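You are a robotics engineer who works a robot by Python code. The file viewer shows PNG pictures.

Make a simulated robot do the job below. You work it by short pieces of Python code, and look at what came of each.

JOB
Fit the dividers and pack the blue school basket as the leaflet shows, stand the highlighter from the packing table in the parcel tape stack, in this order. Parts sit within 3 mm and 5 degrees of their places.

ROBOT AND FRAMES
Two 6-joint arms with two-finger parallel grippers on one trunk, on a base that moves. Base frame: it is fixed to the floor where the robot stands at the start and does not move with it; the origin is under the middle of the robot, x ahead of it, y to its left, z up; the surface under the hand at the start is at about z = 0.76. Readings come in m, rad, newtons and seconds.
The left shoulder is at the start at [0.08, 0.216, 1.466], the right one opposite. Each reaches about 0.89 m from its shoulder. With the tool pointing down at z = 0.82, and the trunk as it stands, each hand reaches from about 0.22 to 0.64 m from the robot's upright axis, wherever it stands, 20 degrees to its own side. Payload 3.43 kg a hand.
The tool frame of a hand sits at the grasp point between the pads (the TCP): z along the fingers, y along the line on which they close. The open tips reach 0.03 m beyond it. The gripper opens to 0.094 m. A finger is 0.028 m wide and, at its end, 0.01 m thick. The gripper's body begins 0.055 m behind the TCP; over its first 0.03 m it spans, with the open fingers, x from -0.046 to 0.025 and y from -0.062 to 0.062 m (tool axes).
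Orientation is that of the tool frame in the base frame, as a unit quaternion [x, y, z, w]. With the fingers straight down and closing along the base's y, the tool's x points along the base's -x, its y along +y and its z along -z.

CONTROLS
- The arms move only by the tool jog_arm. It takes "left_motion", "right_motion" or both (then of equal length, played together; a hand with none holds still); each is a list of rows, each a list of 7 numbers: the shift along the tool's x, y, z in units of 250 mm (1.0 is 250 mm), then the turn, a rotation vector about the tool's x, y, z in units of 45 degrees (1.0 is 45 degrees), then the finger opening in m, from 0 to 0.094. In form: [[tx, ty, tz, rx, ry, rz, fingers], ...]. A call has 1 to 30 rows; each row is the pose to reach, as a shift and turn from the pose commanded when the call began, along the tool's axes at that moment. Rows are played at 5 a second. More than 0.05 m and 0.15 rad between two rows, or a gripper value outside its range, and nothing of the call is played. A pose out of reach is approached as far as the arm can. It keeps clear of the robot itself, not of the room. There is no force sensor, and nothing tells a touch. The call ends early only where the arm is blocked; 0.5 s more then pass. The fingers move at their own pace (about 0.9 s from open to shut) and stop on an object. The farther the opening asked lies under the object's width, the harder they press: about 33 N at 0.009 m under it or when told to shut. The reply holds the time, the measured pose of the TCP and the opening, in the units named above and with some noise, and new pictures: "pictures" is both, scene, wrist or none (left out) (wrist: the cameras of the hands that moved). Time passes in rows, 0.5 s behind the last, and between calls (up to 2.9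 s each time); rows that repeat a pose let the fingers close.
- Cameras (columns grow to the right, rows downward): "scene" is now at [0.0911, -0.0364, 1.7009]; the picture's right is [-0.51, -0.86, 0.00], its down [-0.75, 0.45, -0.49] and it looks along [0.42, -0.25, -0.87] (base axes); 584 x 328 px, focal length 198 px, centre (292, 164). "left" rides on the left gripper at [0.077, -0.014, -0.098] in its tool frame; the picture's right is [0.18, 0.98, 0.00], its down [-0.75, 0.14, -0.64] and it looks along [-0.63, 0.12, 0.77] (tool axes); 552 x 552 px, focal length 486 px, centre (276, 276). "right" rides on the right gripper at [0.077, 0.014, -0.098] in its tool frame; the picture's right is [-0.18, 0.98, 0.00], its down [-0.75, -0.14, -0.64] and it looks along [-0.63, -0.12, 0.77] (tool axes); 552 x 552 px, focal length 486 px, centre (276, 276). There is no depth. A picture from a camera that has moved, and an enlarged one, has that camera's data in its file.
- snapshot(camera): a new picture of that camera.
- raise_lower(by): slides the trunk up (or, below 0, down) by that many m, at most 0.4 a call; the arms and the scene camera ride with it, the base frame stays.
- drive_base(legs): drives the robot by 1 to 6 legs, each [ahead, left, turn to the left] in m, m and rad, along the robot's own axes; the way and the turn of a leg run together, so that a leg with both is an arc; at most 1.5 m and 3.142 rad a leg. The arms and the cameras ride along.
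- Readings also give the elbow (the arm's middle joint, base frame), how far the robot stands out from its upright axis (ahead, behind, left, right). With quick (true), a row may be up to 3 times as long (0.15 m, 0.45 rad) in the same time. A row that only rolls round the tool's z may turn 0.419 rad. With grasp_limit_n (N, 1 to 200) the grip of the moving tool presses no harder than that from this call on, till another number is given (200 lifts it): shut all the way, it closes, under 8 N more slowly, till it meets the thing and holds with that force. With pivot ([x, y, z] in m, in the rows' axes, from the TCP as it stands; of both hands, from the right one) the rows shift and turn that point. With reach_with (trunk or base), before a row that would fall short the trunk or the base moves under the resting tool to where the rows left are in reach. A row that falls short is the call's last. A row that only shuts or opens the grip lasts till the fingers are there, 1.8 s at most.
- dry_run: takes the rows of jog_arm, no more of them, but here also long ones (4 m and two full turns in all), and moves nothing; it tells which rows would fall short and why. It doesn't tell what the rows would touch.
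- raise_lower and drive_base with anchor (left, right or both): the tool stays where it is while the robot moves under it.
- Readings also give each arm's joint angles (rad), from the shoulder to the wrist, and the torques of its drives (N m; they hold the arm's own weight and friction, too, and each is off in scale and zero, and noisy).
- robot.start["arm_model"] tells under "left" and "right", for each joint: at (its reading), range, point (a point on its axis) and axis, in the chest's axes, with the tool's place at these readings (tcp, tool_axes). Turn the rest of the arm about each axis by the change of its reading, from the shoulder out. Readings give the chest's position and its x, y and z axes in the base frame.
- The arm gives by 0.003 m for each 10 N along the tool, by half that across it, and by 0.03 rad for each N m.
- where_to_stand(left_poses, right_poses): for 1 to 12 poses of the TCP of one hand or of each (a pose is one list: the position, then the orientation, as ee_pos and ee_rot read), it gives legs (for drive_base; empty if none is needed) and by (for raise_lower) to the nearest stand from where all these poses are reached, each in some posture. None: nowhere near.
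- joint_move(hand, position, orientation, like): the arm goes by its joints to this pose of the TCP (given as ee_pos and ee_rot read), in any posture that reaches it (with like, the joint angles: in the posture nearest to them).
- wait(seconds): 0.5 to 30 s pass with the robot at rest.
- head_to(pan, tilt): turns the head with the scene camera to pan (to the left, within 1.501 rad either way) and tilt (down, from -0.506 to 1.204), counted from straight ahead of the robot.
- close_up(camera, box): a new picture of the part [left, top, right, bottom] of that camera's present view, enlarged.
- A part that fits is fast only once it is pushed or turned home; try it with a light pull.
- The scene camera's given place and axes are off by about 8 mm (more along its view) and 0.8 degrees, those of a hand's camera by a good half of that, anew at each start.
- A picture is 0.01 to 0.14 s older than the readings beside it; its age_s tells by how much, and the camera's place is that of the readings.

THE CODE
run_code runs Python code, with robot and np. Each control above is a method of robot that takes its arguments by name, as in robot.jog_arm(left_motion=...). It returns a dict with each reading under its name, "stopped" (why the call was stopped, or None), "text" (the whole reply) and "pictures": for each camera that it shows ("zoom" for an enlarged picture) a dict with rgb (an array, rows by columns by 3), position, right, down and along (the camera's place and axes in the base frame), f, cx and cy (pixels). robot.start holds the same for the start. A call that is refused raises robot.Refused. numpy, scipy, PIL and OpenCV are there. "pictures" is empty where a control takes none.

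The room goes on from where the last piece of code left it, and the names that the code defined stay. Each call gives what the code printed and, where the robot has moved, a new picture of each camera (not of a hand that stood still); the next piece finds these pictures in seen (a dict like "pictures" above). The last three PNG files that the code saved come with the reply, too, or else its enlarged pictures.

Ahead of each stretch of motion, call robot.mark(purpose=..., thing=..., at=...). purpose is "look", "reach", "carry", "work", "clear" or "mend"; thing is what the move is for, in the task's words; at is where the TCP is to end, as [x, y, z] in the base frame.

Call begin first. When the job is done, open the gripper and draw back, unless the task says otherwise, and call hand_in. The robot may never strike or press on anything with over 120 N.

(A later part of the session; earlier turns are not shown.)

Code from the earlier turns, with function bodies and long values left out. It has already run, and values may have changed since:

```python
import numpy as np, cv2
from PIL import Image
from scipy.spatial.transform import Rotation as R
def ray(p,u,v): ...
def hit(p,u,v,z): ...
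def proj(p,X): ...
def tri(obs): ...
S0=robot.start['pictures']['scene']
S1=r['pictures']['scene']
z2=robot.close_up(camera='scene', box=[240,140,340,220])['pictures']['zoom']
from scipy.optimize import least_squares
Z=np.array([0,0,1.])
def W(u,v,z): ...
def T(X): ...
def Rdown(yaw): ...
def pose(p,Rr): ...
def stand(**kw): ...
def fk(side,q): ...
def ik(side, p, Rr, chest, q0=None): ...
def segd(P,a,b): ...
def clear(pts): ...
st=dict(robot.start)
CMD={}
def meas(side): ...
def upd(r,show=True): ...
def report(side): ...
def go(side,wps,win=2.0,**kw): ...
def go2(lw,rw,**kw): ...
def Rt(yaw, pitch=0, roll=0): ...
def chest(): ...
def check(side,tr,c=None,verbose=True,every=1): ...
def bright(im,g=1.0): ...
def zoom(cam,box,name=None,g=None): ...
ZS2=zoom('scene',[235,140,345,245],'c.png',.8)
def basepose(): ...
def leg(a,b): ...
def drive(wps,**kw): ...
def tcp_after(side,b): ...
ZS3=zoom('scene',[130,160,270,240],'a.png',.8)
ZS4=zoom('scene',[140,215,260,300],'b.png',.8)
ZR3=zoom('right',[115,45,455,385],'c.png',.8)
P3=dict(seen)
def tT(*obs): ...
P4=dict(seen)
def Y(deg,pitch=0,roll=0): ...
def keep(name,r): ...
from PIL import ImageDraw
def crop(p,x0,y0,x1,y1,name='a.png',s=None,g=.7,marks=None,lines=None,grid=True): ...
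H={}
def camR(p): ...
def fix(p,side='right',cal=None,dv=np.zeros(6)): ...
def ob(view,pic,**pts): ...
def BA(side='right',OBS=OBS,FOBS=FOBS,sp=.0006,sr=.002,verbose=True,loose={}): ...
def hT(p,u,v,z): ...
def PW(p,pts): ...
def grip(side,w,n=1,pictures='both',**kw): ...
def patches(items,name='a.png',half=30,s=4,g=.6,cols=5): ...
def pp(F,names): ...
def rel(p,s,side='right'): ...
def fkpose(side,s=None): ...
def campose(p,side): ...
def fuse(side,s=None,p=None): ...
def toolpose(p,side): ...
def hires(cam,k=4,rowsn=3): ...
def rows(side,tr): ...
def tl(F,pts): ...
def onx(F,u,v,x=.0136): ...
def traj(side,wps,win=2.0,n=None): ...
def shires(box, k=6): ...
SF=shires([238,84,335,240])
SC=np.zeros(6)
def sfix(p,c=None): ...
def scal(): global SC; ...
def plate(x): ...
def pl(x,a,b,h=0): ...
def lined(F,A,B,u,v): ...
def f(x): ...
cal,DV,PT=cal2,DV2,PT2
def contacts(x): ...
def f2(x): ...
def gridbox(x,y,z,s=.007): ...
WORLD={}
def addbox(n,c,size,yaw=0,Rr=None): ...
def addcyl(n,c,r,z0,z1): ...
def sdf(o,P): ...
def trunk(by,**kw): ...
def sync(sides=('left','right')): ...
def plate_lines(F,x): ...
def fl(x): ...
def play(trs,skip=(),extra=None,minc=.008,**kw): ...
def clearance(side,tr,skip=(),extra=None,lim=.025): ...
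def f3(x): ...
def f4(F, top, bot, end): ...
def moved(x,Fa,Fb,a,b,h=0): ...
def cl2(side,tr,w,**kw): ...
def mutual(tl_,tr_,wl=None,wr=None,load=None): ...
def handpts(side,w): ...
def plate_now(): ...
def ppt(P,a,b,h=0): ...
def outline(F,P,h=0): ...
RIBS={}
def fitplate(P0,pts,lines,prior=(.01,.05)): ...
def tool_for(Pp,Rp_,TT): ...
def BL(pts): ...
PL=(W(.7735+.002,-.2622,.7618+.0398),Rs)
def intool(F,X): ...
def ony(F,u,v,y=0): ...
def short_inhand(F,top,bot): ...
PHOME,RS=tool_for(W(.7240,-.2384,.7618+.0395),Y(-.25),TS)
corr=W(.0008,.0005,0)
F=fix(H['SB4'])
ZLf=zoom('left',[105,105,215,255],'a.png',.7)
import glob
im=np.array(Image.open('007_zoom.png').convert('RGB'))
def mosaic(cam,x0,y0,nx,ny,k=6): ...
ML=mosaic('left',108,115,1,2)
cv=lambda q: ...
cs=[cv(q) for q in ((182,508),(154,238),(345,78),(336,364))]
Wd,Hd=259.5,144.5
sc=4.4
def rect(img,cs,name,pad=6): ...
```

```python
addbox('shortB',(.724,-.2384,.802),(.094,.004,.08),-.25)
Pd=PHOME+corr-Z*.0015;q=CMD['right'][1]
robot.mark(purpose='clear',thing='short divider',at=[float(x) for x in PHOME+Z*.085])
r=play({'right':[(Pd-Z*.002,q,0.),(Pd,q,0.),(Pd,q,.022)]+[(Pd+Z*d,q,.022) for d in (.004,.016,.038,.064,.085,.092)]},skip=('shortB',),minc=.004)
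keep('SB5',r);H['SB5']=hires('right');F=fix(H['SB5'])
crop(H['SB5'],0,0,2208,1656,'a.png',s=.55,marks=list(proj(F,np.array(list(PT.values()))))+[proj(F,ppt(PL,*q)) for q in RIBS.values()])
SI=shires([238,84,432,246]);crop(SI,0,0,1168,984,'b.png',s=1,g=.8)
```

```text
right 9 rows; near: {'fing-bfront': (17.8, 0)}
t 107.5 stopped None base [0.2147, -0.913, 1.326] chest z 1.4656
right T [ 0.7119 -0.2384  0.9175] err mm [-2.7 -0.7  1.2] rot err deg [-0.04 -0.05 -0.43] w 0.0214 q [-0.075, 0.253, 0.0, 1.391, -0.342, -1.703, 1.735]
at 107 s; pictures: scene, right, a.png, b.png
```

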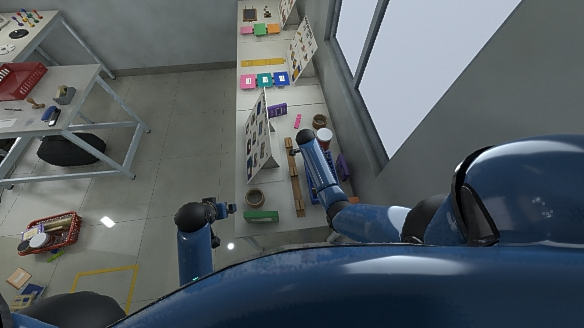

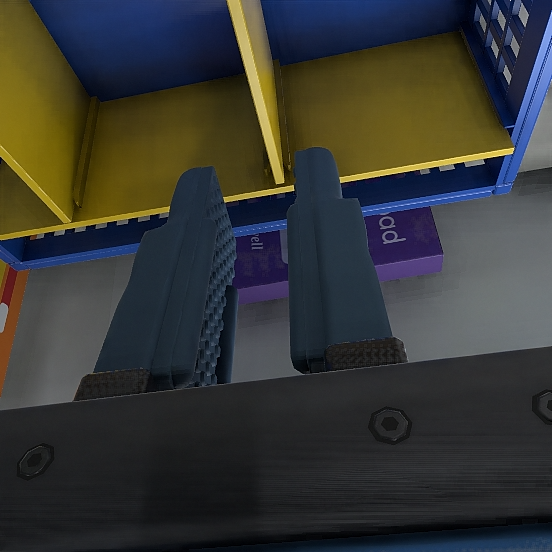

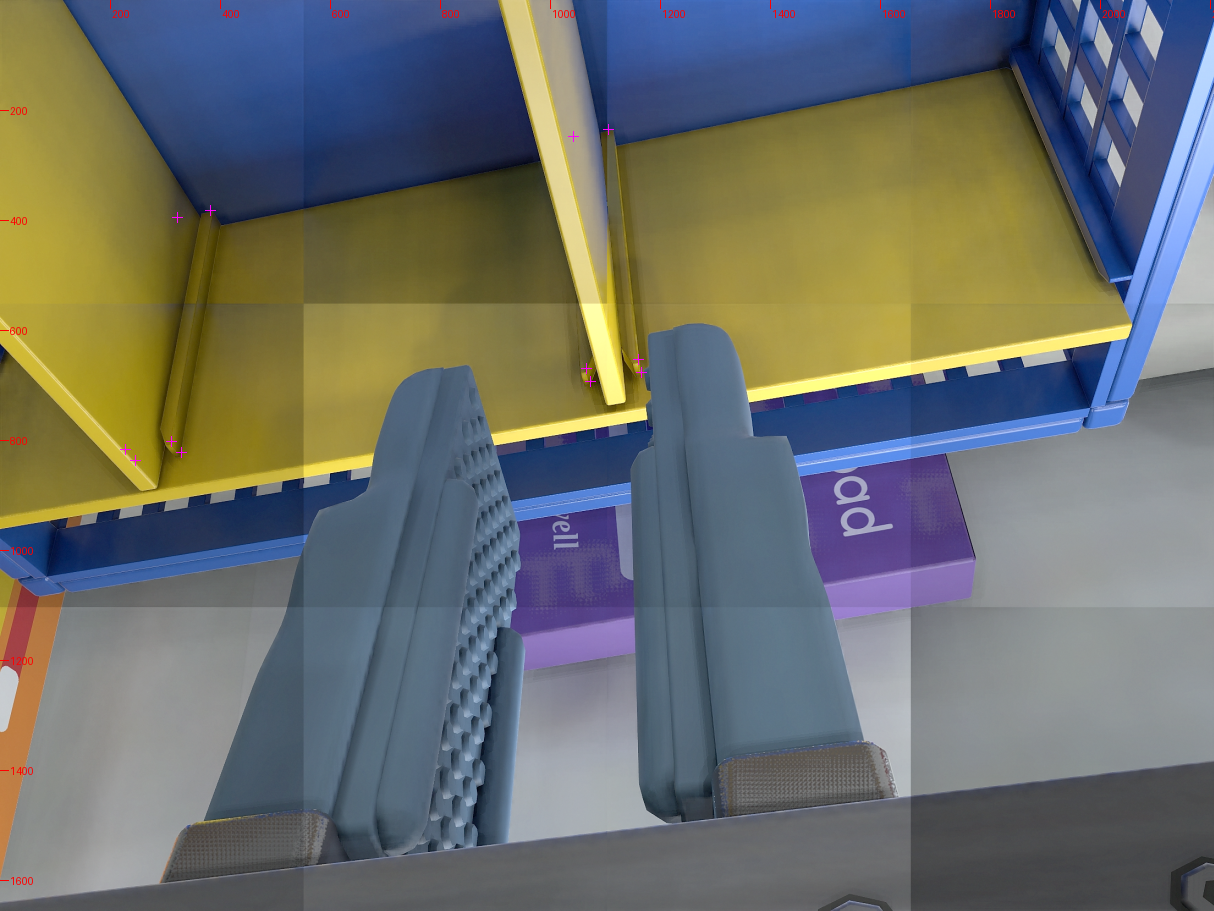

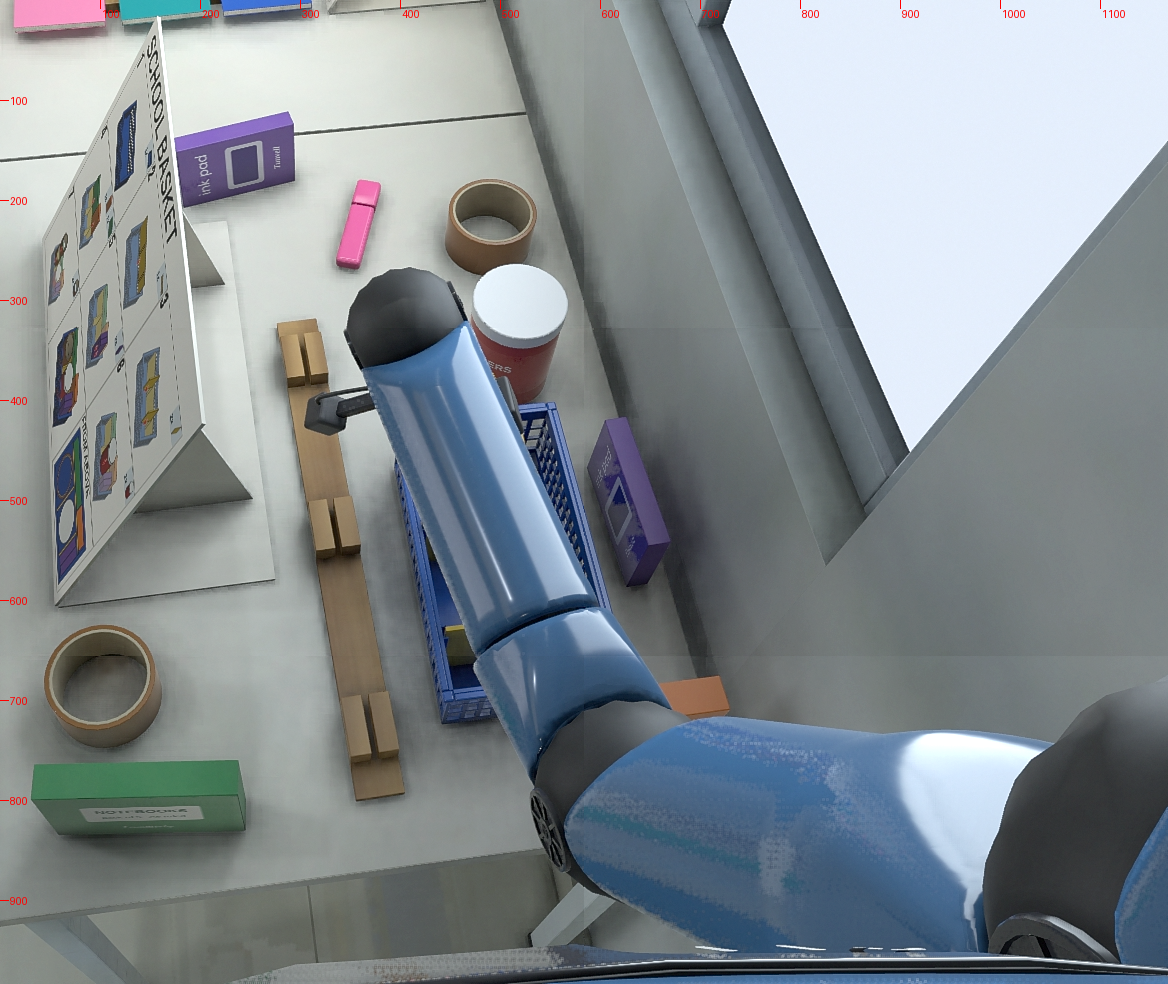

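```python
P3s=P3['scene']
A_=[('S0',S0,335,84),('S1',S1,281,131),('P3',P3s,243,153),('P4',P4['scene'],376,178)]
patches(A_,'a.png',half=15,s=8,cols=4,g=.9)
crop(SI,480,780,700,984,'b.png',g=.7)
crop(SI,0,600,300,880,'c.png',g=.7)
```

```text
at 107 s; pictures: a.png, b.png, c.png
```

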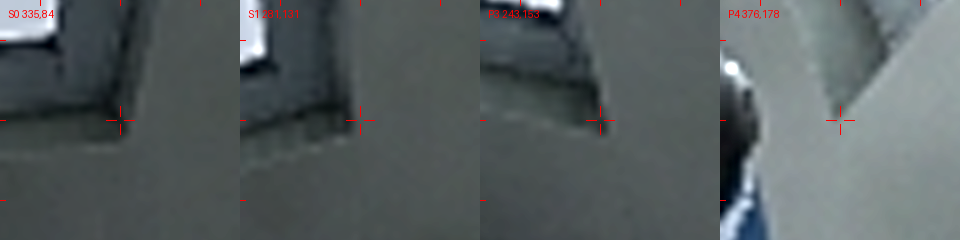

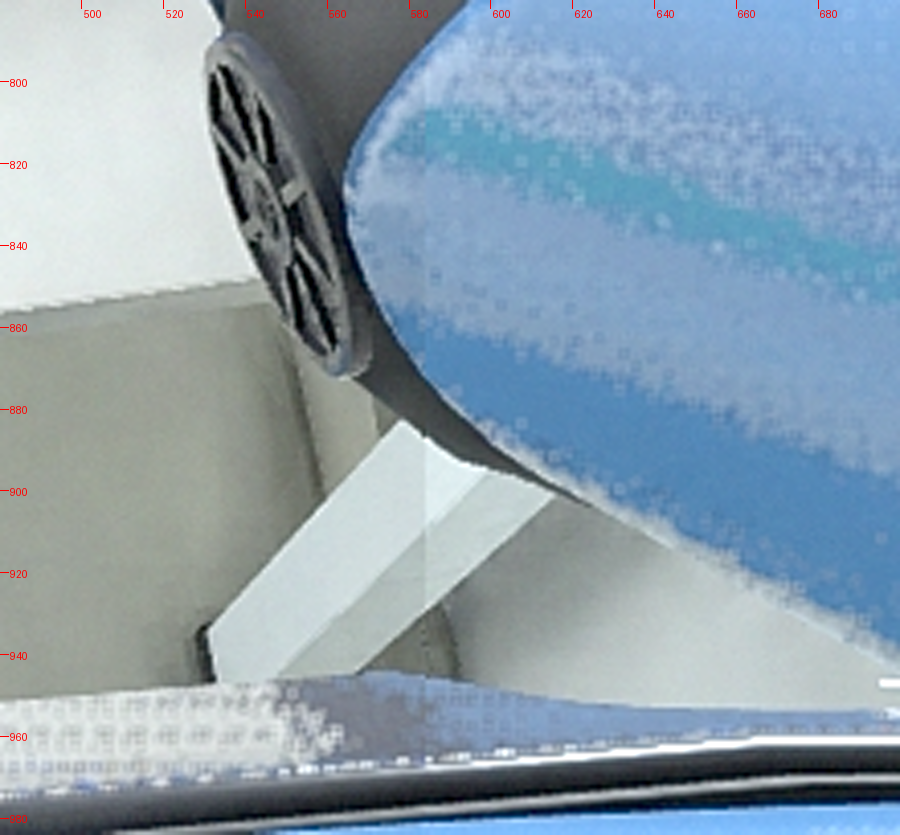

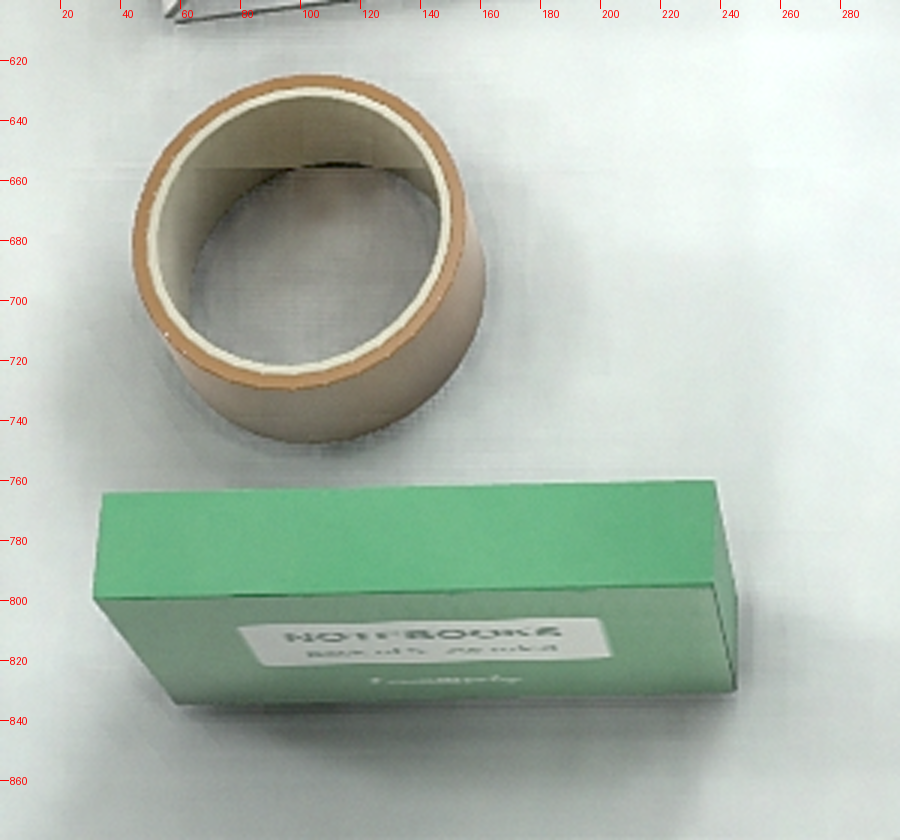

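```python
SIf=sfix(SI);FE=fix(H['E'],dv=DV['E']);FI=fix(H['I']);FSB5=fix(H['SB5']);FSB2=fix(H['SB2'])
def sp(p,names): return [(n,p,*proj(sfix(p),PT[n])) for n in names]
L=sp(ZS3,['FLtop','FRtop','foot','m1','a2'])+sp(ZS4,['foot'])+sp(ZS2,['FLtop','FRtop','a2'])+sp(z2,['FLtop'])
L+=[('g',ZS4,*q) for q in ((363,113),(381,122),(293,265),(275,251),(327,283),(404,152))]+[('o',ZS3,*q) for q in ((493,68),(510,71),(489,123),(467,117),(502,180))]+[('o',ZS2,*q) for q in ((291,29),(306,25),(323,53),(307,57),(311,101))]+[('p',SI,*q) for q in ((652,546),(669,542),(627,586),(607,421))]
patches(L,'a.png',half=12,s=8,cols=6,g=.6)
for l in L[:10]: print(l[0],np.round(l[2:],1))
patches([('E',H['E'],*q) for q in ((50,535),(228,492),(445,240),(558,1362))]+[('I',H['I'],*q) for q in ((58,797),(240,760),(455,440))]+[('SB5',H['SB5'],*q) for q in ((1772,1015),(1768,1085))],'b.png',g=.6)
```

```text
FLtop [241.8 158. ]
FRtop [416.6 204.6]
foot [273.8 293.8]
m1 [260.6 216.8]
a2 [432.  257.1]
foot [274.8  64.3]
FLtop [193.8 174.8]
FRtop [320.4 120.8]
a2 [342.2 146.8]
FLtop [163.2 229.4]
at 107 s; pictures: a.png, b.png
```

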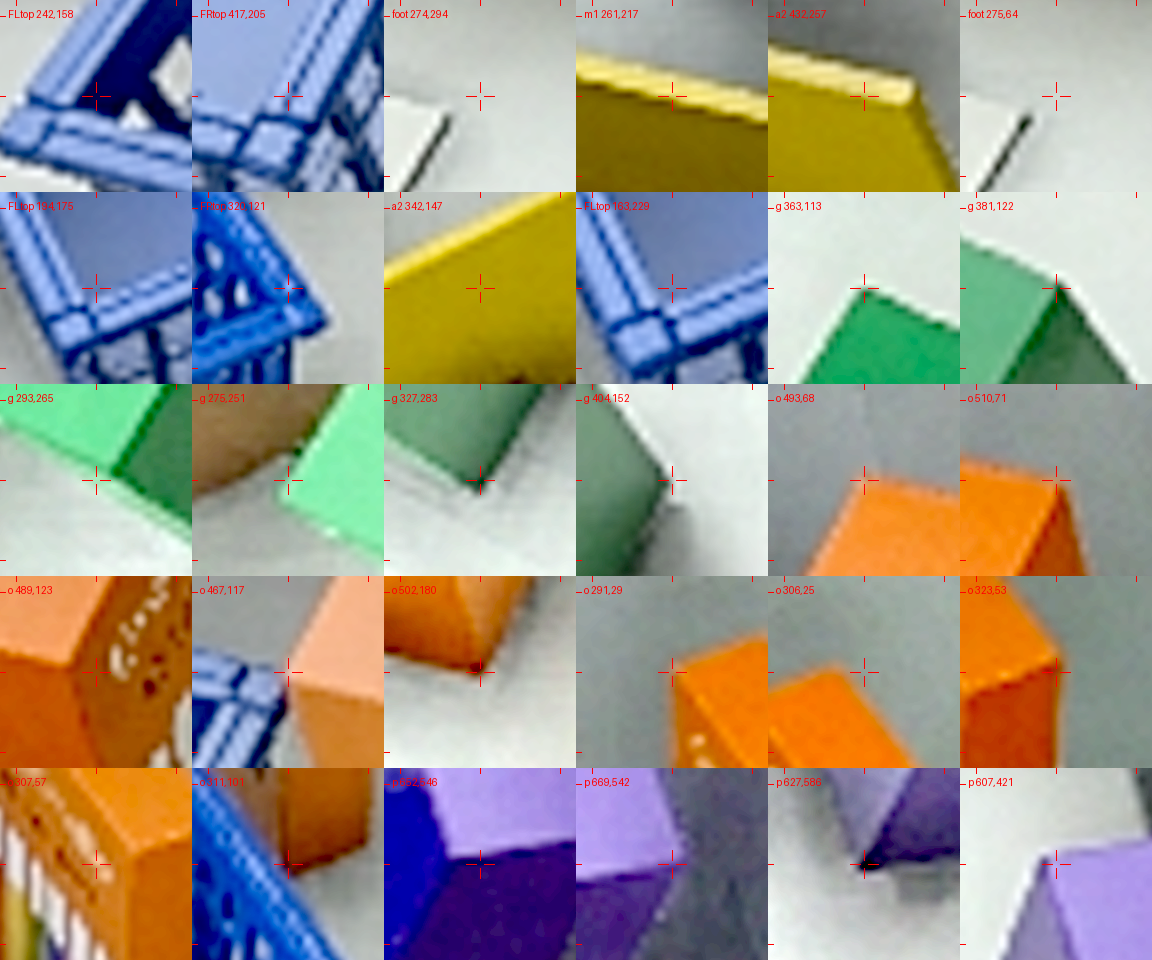

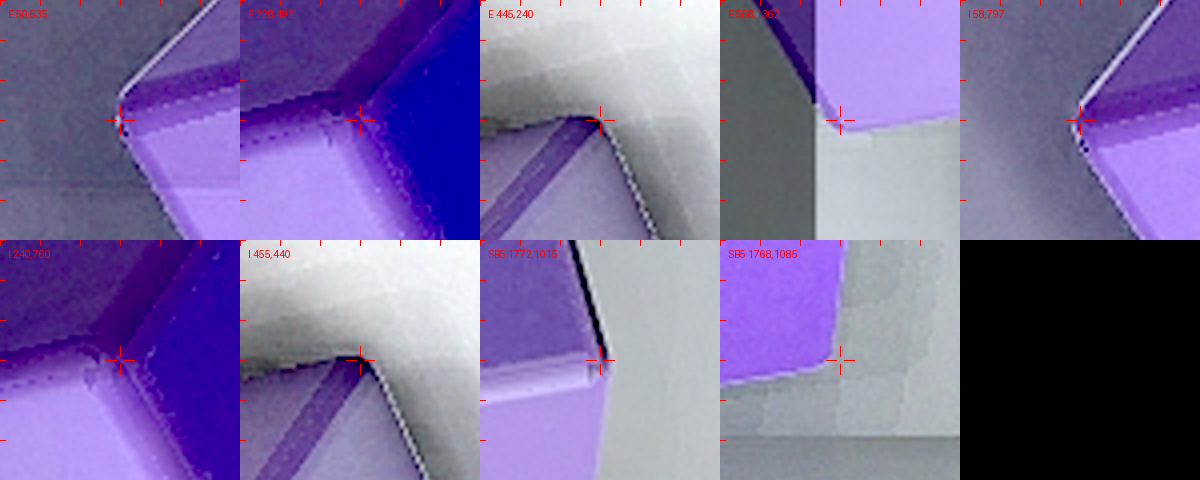

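```python
SO=[]
def so(st_,p,**k):
    for n,q in k.items(): SO.append((n,st_,p,q[0],q[1]))
so('side',SI,FLtop=(406.2,425.2),g1=(238,760),g2=(237.5,794),g3=(31.3,799),g4=(34.5,764.3),g5=(58.5,834),g6=(245,829.5),o1=(721,677),o2=(729,713),pni=(648.3,545.3),pno=(671,542),pnb=(627,586),pfi=(605.5,420.5),win=(826,565))
SO.pop(0)
so('side',SF,FLtop=(406.2,425.2),FRtop=(455.6,688.5),m1=(356.4,496.1),m2=(367,544.9),a1=(398.8,690.8),a2=(410.8,748.2))
so('corner',ZS3,FLtop=(238.8,159.4),FRtop=(413.1,206.1),foot=(269.9,296.2),o1=(493,67.5),o2=(510.5,71),o3=(486.6,122),o4=(467,118.4),o5=(502,180.3))
so('corner',ZS4,foot=(271.4,66.6),g1=(363,113.3),g2=(381.3,121.5),g3=(295,264.3),g4=(274,252.8),g5=(327,284.2),g6=(403.5,152.3))
so('corner',P3s,win=(243.8,154.8))
so('start',ZS2,FLtop=(193.9,176.3),FRtop=(320,122),o1=(291,28.5),o2=(302.4,24.4),o3=(323.5,51.5),o4=(311,56.3))
so('start',z2,FLtop=(162.7,231.1));so('start',S0,win=(335.6,86));so('start',S1,win=(279.8,132.5))
HO=[('pno',FE,49,535),('pni',FE,226,492),('pnb',FE,446,238),('pno',FI,56,797),('pni',FI,238,760),('pnb',FI,457,438),('pfi',FSB5,1774,1015),('pfo',FSB5,1766,1087),('pfo',FE,557,1366)]
FR3=fix(ZR3);HO3=[('o2',FR3,21,402),('o3',FR3,117,360),('o4',FR3,148,374),('o1',FR3,53,414),('o5',FR3,119,168)]
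free=sorted({o[0] for o in SO+HO if o[0] not in PT})
def mv(p,d):
    o=dict(p);Rz=R.from_euler('z',d[2]);c=p['position']*[1,1,0]
    o.update(position=p['position']+[d[0],d[1],0],right=Rz.apply(p['right']),down=Rz.apply(p['down']),along=Rz.apply(p['along']));return o
X0=np.array([tri([(sfix(o[2]),o[3],o[4]) for o in SO if o[0]==n]+[(o[1],o[2],o[3]) for o in HO+HO3 if o[0]==n])[0] for n in free])
def rs(x,split=False):
    c=x[:6];D={'side':np.zeros(3),'corner':x[6:9],'start':x[9:12]};X=dict(zip(free,x[12:].reshape(-1,3)));X.update(PT);cache={};r=[]
    for n,s_,p,u,v in SO:
        if id(p) not in cache: cache[id(p)]=mv(sfix(p,c),D[s_])
        r.append((proj(cache[id(p)],X[n])-[u,v])/(.8 if p['f']>300 else .4))
    r+=[(proj(F,X[n])-[u,v])/5 for n,F,u,v in HO]+[(proj(mv(F,D['corner']),X[n])-[u,v])/2.5 for n,F,u,v in HO3]
    if split: return r
    return np.r_[np.ravel(r),c[:3]/.006,c[3:]/.01,x[6:12]/np.tile([.002,.002,.003],2),[(X[n][2]-.7593)/.0005 for n in ('g5','g6','o5','pnb')]]
s=least_squares(rs,np.r_[SC,np.zeros(6),X0.ravel()],x_scale=.001,loss='soft_l1');SC=s.x[:6]
print(SC[:3]*1000,np.degrees(SC[3:]),s.x[6:12]);PX=dict(zip(free,s.x[12:].reshape(-1,3)))
for n in free: print(n,T(PX[n]))
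print([(o[0],e.round(1)) for o,e in zip(SO+HO+HO3,rs(s.x,True)) if np.abs(e).max()>2])
SIf=sfix(SI);print('table back edge',hT(SIf,525,115,.7593),hT(FSB5,2200,664,.7593),'skirting foot',hT(SIf,556,885,0))
```

```text
[ -0.1368  -0.404  -13.4459] [ 0.1952  0.2023 -0.0258] [-0.0005 -0.0008 -0.0033  0.0015 -0.0008 -0.002 ]
g1 [ 0.5026 -0.4252  0.8615]
g2 [ 0.4998 -0.4498  0.8622]
g3 [ 0.3534 -0.4336  0.8617]
g4 [ 0.3566 -0.4095  0.8647]
g5 [ 0.3535 -0.4338  0.7593]
g6 [ 0.4995 -0.4502  0.7593]
o1 [ 0.8558 -0.4218  0.8967]
o2 [ 0.8533 -0.4484  0.8981]
o3 [ 0.7747 -0.4473  0.8968]
o4 [ 0.7749 -0.4213  0.8952]
o5 [ 0.774  -0.4468  0.7593]
pfi [ 0.8489 -0.1617  0.842 ]
pfo [ 0.8678 -0.1608  0.8421]
pnb [ 0.8538 -0.2852  0.7593]
pni [ 0.8523 -0.2863  0.8434]
pno [ 0.8721 -0.2851  0.842 ]
win [ 0.9073 -0.3884  1.    ]
[('a1', array([-1. ,  2.6])), ('a2', array([-0.6,  2.5]))]
table back edge [0.8919 0.2965 0.7593] [ 0.8938 -0.0651  0.7593] skirting foot [ 0.8977 -0.396  -0.    ]
at 107 s; pictures: none, as the robot has not moved
```

```python
addbox('wall',(1.005,0,1.2),(.2,4,2))
addbox('orange',(.8146,-.4347,.828),(.082,.026,.1375),-.5);addbox('green',(.428,-.4295,.811),(.148,.026,.103),-6.3)
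addbox('purple1',(.8603,-.2235,.801),(.02,.125,.083),1.6);addcyl('tape2',(.399,-.328),.045,.76,.809)
sync(('right',))
GO=W(.8146,-.4347,.8968-.012);RO=Y(-.5)
robot.mark(purpose='reach',thing='orange box of felt pens',at=[float(x) for x in GO])
tr_=traj('right',[(W(.745,-.31,.955),Y(0,12),.05,.035),(GO+Z*.068,RO,None,.035),(GO,None,None,.018)])
check('right',tr_)
r=keep('O1',play({'right':tr_+[(GO,RO,0.)]*2},skip=('fing-orange',)))
H['O1']=hires('right');FO=fix(H['O1']);print(T(FO['tp']),np.degrees(T((FO['tq']*RO.inv()).as_rotvec())))
crop(H['O1'],0,0,2208,1656,'a.png',s=.55,marks=[proj(FO,PX[n]) for n in ('o3','o4','o5')])
```

```text
right rows 13 ik err 0.0 mm, joint margin 0.15, arm axis-leaflet 0.163 qmin [-0.07 -0.28  0.    1.44 -0.33 -1.85  1.23] qmax [ 0.46  0.23  0.    2.09  0.   -1.63  1.72]
right 15 rows; near: {'fing-bR': (21.5, 12), 'fing-bback': (21.5, 12)}
t 111.8 stopped None base [0.2147, -0.913, 1.326] chest z 1.4656
right T [ 0.816 -0.434  0.885] err mm [1.4 0.7 0.2] rot err deg [-0.19 -0.27  0.42] w 0.0295 q [0.463, -0.269, 0.0, 1.906, -0.003, -1.639, 1.225]
[ 0.8163 -0.4338  0.8853] [-0.1934 -0.1791  0.3641]
at 112 s; pictures: scene, right, a.png
```

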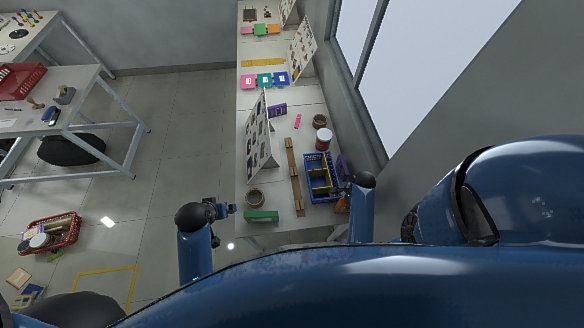

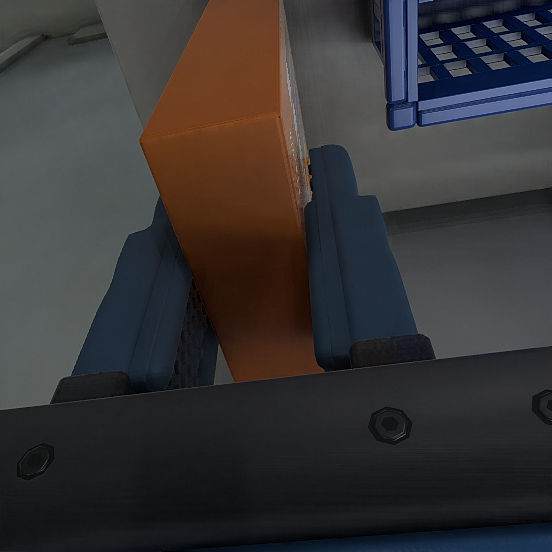

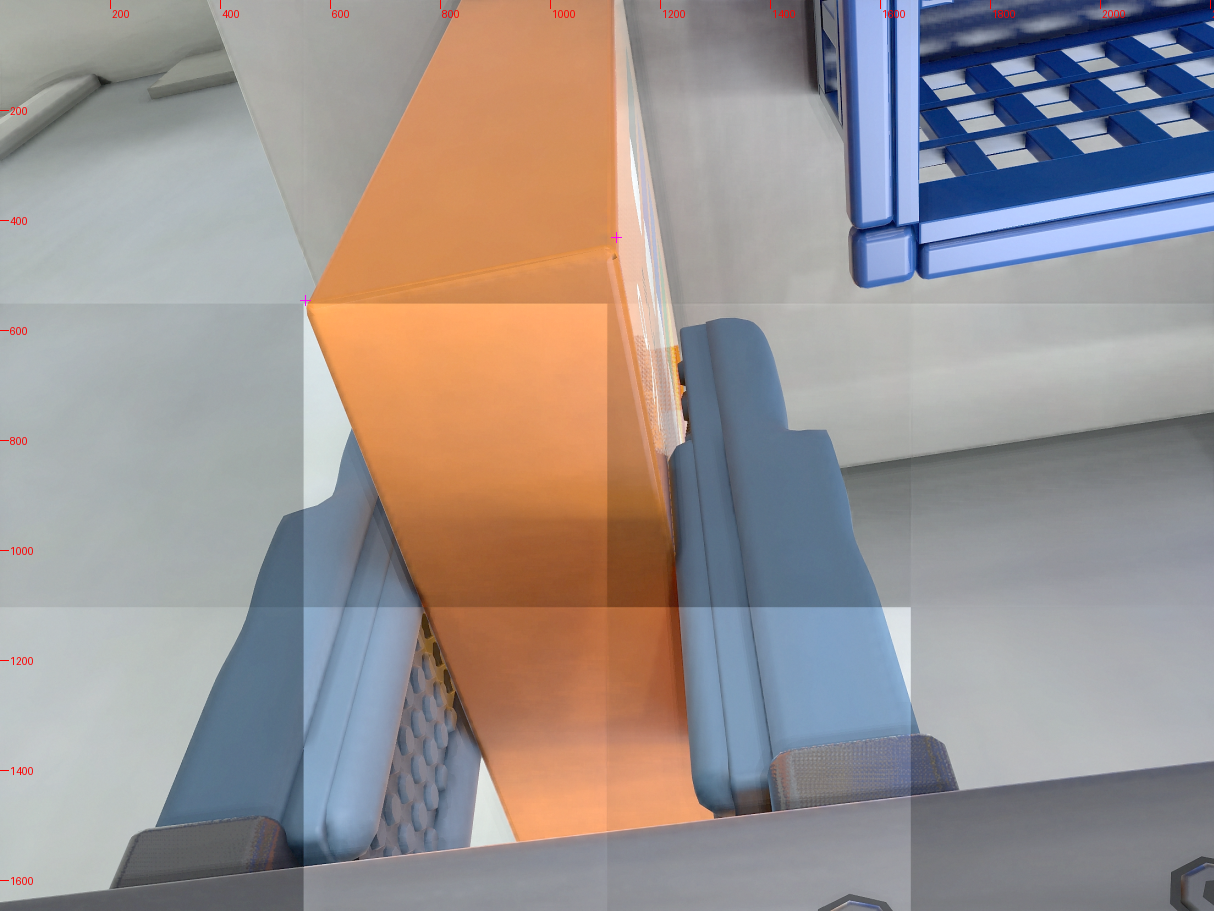

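```python
def fitbox(F,dims,c0,R0_,pts,lines,ymid=True,prior=(.003,.02),freeT=False):
    # box axes like the tool's at a plain grasp: x along (toward the camera), y through, z down ; pts/lines use signs of the half sizes
    def mk(x): return c0+x[:3],R.from_rotvec(x[3:6])*R0_
    def X(B,sg): return F['tp']+F['tq'].apply(B[0]+B[1].apply(np.array(sg)*np.array(dims)/2))
    def g(x):
        B=mk(x);r=[]
        for sg,q in pts: r+=list((proj(F,X(B,sg))-q)/3)
        for a,b,q in lines: r.append(lined(F,X(B,a),X(B,b),*q)/2)
        if ymid: n=B[1].apply([0,1,0]);r.append(((B[0]-[0,0,-.004])@n)/.0003)
        return np.r_[r,x[:3]/prior[0],x[3:6]/prior[1]]
    s=least_squares(g,np.zeros(6),x_scale=.001);B=mk(s.x)
    print('box in tool',(B[0]*1000).round(1),np.degrees(B[1].as_rotvec()).round(2),'res',s.fun[:-6].round(1));return B
DO=(.0822,.0258,.1378)
c0=intool(FO,W(.8146,-.4347,.7593+DO[2]/2));R00=FO['tq'].inv()*RO
TO=fitbox(FO,DO,c0,R00,[((1,-1,-1),(556,558)),((1,1,-1),(1122,446))],[((1,-1,-1),(1,-1,1),(838,0)),((1,1,-1),(1,1,1),(1120,0)),((1,-1,-1),(-1,-1,-1),(945,1530)),((1,1,-1),(-1,1,-1),(1228,1000))])
print('bottom z',(FO['tp']+FO['tq'].apply(TO[0]+TO[1].apply([0,0,DO[2]/2])))[2],'centre',T(FO['tp']+FO['tq'].apply(TO[0])))
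def boxpts(B,dims): return B[0]+B[1].apply(gridbox(*[(-d/2,d/2) for d in dims],.008))
LOADR=boxpts(TO,DO)
PHOME,RS=tool_for(W(.7903,-.3378,.7618+DO[2]/2),Y(89.72),TO);print(T(PHOME))
HOV=PHOME+Z*.087
robot.mark(purpose='carry',thing='orange box of felt pens',at=[float(x) for x in PHOME])
p0=CMD['right'][0];del WORLD['orange']
wr=[(p0+Z*.095,None,None,.022),(HOV+Z*.008,RS,None,.03,.14),(HOV,None,None,.01)]
tr_=traj('right',wr);check('right',tr_)
r=keep('O2',play({'right':tr_},extra=LOADR,skip=('load-table',),minc=.004))
H['O2']=hires('right');F=FO2=fix(H['O2'])
print('fused-cmd',T(F['tp']-HOV)*1000,np.degrees(T((F['tq']*RS.inv()).as_rotvec())))
crop(H['O2'],0,0,2208,1656,'a.png',s=.55,marks=list(proj(F,np.array(list(PT.values()))))+[proj(F,ppt(PL,*q)) for q in RIBS.values()]+[(556,558),(1122,446),(838,2),(1120,2)],lines=[proj(F,BL([(.8053,-.38,.8342),(.8062,-.2,.8342)]))])
ZS=zoom('scene',[295,145,365,215],'b.png',.7)
```

```text
box in tool [ 1.1  0.3 56. ] [-0.34  0.33 -0.42] res [-0.2 -0.8 -0.   0.8 -0.1  0.2  0.1  0.3 -0.2]
bottom z 0.7604440891588231 centre [ 0.8154 -0.4337  0.8293]
[ 0.7903 -0.337   0.8867]
right rows 19 ik err 0.0 mm, joint margin 0.06, arm axis-leaflet 0.310 qmin [ 0.29 -0.28  0.    1.93 -0.01 -1.95 -0.17] qmax [ 0.46 -0.01  0.    2.17  0.   -1.65  1.23]
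right 19 rows; near: {'load-long': (7.1, 18), 'load-shortA': (9.7, 18), 'load-bback': (14.3, 18), 'load-bR': (15.2, 18)}
t 115.8 stopped None base [0.2147, -0.913, 1.326] chest z 1.4656
right T [ 0.7915 -0.3363  0.9743] err mm [1.2 0.7 0.6] rot err deg [ 0.07 -0.08  0.47] w 0.0295 q [0.3, -0.007, 0.0, 1.936, -0.005, -1.918, -0.18]
fused-cmd [2.0418 1.2196 0.7023] [ 0.1543 -0.0412  0.3661]
at 116 s; pictures: scene, right, a.png, b.png
```

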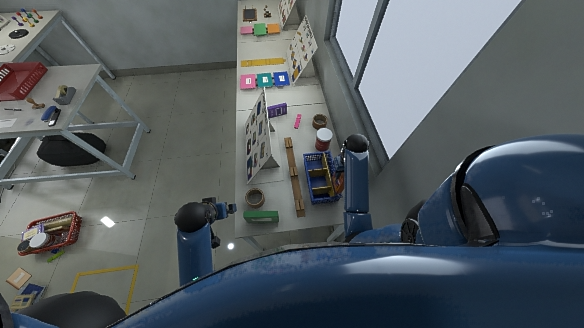

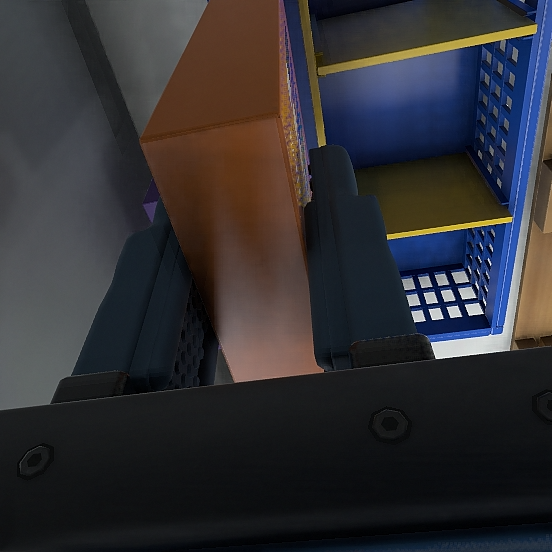

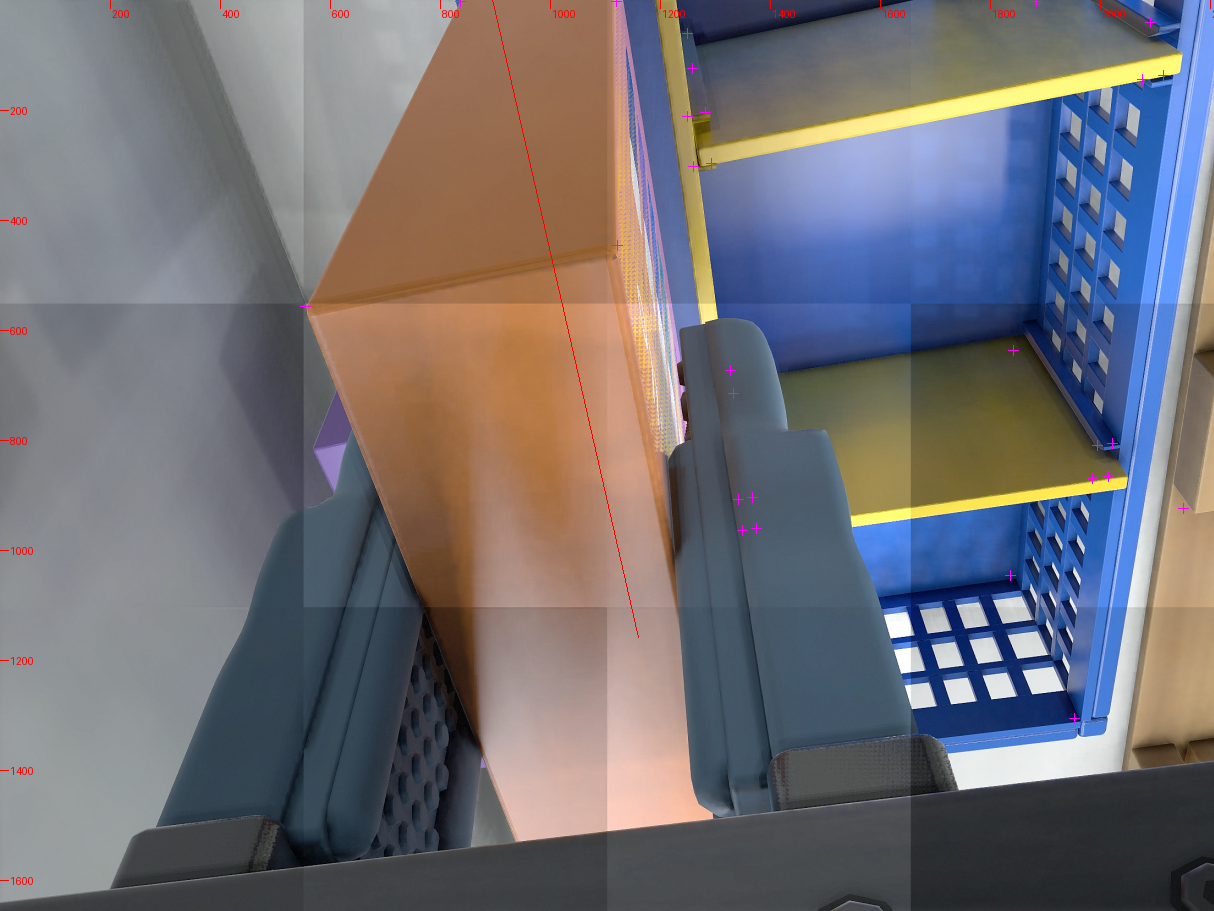

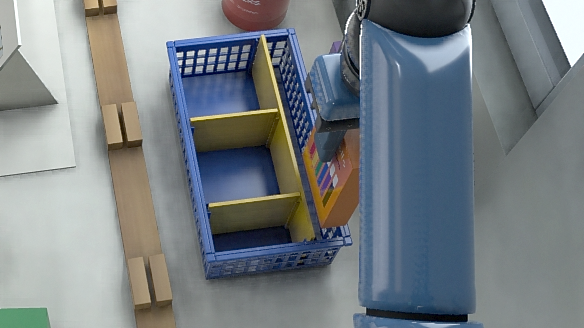

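```python
names=['r2a','r2aw','r2b','r1b','r1bw','FLtop','FLfl']
patches(pp(F,names),'a.png',cols=5,half=30,g=.5)
print([(n,np.round(proj(F,PT[n]),1)) for n in names])
```

```text
[('r2a', array([2078. ,  144.8])), ('r2aw', array([2116.2,  137.6])), ('r2b', array([2092.5,   41.2])), ('r1b', array([1994.7,  809.4])), ('r1bw', array([2023.6,  806.1])), ('FLtop', array([1953.9, 1306.2])), ('FLfl', array([1837.7, 1046.5]))]
at 116 s; pictures: a.png
```

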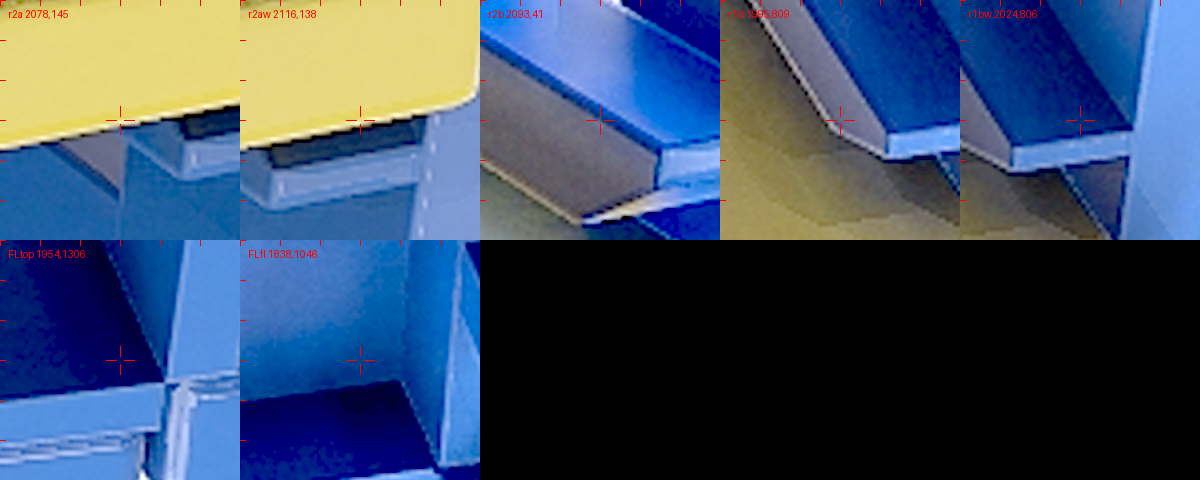

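```python
BC=W(.741,-.262,0)
def bmove(X,b): return R.from_euler('z',b[2]).apply(np.asarray(X)-BC)+BC+W(b[0],b[1],0)
def fitbasket(F,picks,b0=(0,0,0)):
    g=lambda b: np.r_[np.ravel([(proj(F,bmove(PT[n],b)+Z*b[3])-q)/2 for n,q in picks.items()]),b[3]/.0007,(b[2]-b0[2])/.01]
    s=least_squares(g,np.r_[b0,0],x_scale=.001);print('basket shift mm',(s.x[[0,1,3]]*1000).round(2),'deg',np.degrees(s.x[2]).round(2),'res',(s.fun[:-2]*2).round(1));return s.x
BS=fitbasket(FO2,dict(r2a=(2094,154.8),r2aw=(2131,148.4),r2b=(2107.5,53.7),r1b=(2006.7,815.7),r1bw=(2036,811.9),FLtop=(1965.2,1311.7),FLfl=(1848.5,1051.8)))
for n,q in dict(a=(1200,0),b=(1235,0),c=(1280,590),d=(1305,580)).items(): print('long top edge',hT(FO2,*q,.8415))
print('slot centre',T(bmove(W(.7906,-.3378,0),BS)),'box bottom now',T(FO2['tp']+FO2['tq'].apply(TO[0]+TO[1].apply([0,0,DO[2]/2]))))
```

```text
basket shift mm [-1.84  1.54  0.08] deg 0.07 res [-1.   0.9  0.1 -0.   0.3 -1.   0.9  0.6  0.5  1.1 -0.1 -1.  -1.  -1. ]
long top edge [ 0.7733 -0.3653  0.8415]
long top edge [ 0.7698 -0.3646  0.8415]
long top edge [ 0.7739 -0.2986  0.8415]
long top edge [ 0.7706 -0.2994  0.8415]
slot centre [ 0.7889 -0.3362  0.    ] box bottom now [ 0.7924 -0.3362  0.8495]
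at 116 s; pictures: none, as the robot has not moved
```

```python
corr=W(-.0033,0,0);RS2=R.from_rotvec(W(*np.radians([-.1,0,-.25])))*RS
r=keep('O3',go('right',[(HOV+corr-Z*.002,RS2,None,.003),(HOV+corr-Z*.028,None,None,.008)],minc=.002))
F=fix(dict(r['pictures']['right'],fused=fuse('right',st,r['pictures']['right'])))
print('fused-hov',T(F['tp']-HOV)*1000,np.degrees(T((F['tq']*RS.inv()).as_rotvec())),st['right_joint torques'])
ZS=zoom('scene',[295,145,365,215],'b.png',.7)
```

```text
right 7 rows; near: {}
t 117.5 stopped None base [0.2147, -0.913, 1.326] chest z 1.4656
right T [ 0.7891 -0.3368  0.9458] err mm [2.2 0.2 0.1] rot err deg [-0.43  0.06  0.4 ] w 0.0295 q [0.291, -0.021, 0.0, 1.861, -0.005, -1.84, -0.171]
fused-hov [ -1.027    0.5364 -27.5292] [-0.4229  0.0391  0.24  ] [0.24, 8.62, -0.22, 7.06, -0.02, 0.02, -0.01]
at 118 s; pictures: scene, right, b.png
```

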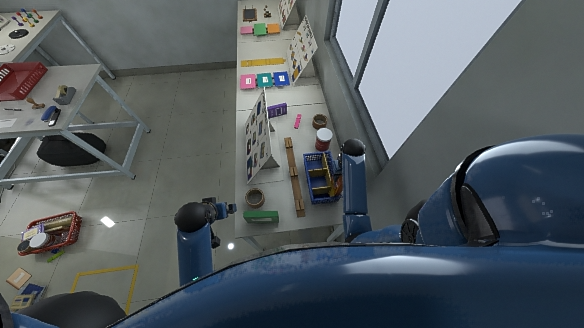

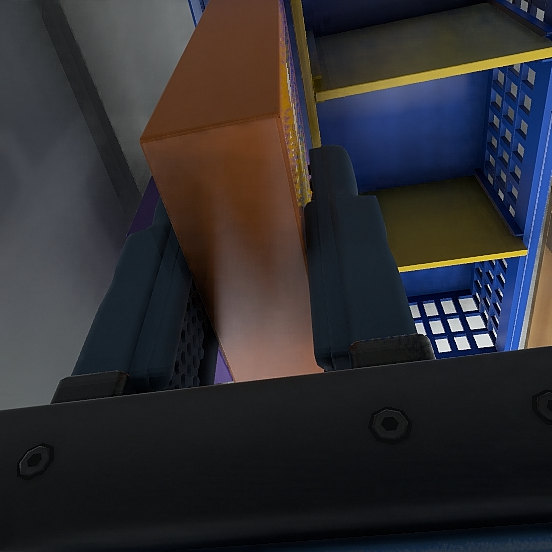

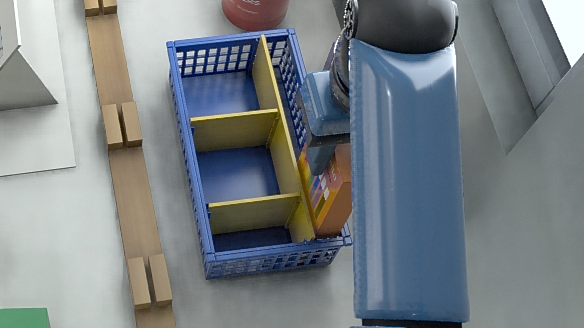

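```python
corr=W(-.0032,.0006,0);RS2=R.from_rotvec(W(*np.radians([.1,0,-.35])))*RS
Pd=PHOME+corr-Z*.002
r=keep('O4',go('right',[(Pd+Z*.01,RS2,None,.016),(Pd,None,None,.006)],minc=.002))
F=fix(dict(r['pictures']['right'],fused=fuse('right',st,r['pictures']['right'])))
print('fused-home',T(F['tp']-PHOME)*1000,np.degrees(T((F['tq']*RS.inv()).as_rotvec())),st['right_joint torques'],'box bottom',T(F['tp']+F['tq'].apply(TO[0]+TO[1].apply([0,0,DO[2]/2]))))
assert (F['tp']-PHOME)[2]<.003
robot.mark(purpose='clear',thing='orange box of felt pens',at=[float(x) for x in PHOME+Z*.065])
addbox('orange',(.789,-.3365,.8307),(.026,.082,.138),-.25)
r=keep('O5',play({'right':[(Pd,RS2,.05)]+[(Pd+Z*d,RS2,.05) for d in (.004,.016,.036,.056,.066)]},skip=('fing-orange',),minc=.004))
H['O5']=hires('right');F=FO5=fix(H['O5'])
def boxlines(F,c,dims,Rb):
    C=lambda a,b,h: c+Rb.apply(np.array([a,b,h])*np.array(dims)/2)
    return [proj(F,np.array([C(1,1,-1),C(1,-1,-1),C(-1,-1,-1),C(-1,1,-1),C(1,1,-1)]))]+[proj(F,np.array([C(1,b,-1),C(1,b,1)])) for b in(1,-1)]
crop(H['O5'],0,0,2208,1656,'a.png',s=.55,marks=[proj(F,bmove(X,BS)) for X in PT.values()],lines=boxlines(F,bmove(W(.7897,-.3375,.7618+DO[2]/2),BS),DO,Y(89.79)))
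ZS=zoom('scene',[295,145,365,215],'b.png',.7)
```

```text
right 7 rows; near: {'fing-long': (12.6, 6), 'fing-shortA': (14.1, 6), 'fing-bback': (21.3, 6)}
t 119.2 stopped None base [0.2147, -0.913, 1.326] chest z 1.4665
right T [ 0.7887 -0.3359  0.8876] err mm [1.6 0.5 2.9] rot err deg [-0.09 -0.17  0.15] w 0.0295 q [0.286, -0.03, 0.0, 1.686, -0.009, -1.649, -0.155]
fused-home [-2.5601  1.5219  1.3474] [ 0.0225 -0.21   -0.2603] [-0.63, 4.9, -0.21, 4.55, 0.34, -0.09, -0.02] box bottom [ 0.7882 -0.3362  0.7631]
right 6 rows; near: {'fing-shortA': (12.5, 0), 'fing-long': (15.4, 0), 'fing-bback': (20.2, 0)}
t 121.2 stopped None base [0.2147, -0.913, 1.326] chest z 1.4655
right T [ 0.7894 -0.3338  0.951 ] err mm [2.3 2.6 0.3] rot err deg [-0.08  0.24  0.15] w 0.0497 q [0.291, -0.019, 0.0, 1.876, 0.0, -1.848, -0.161]
at 121 s; pictures: scene, right, a.png, b.png
```

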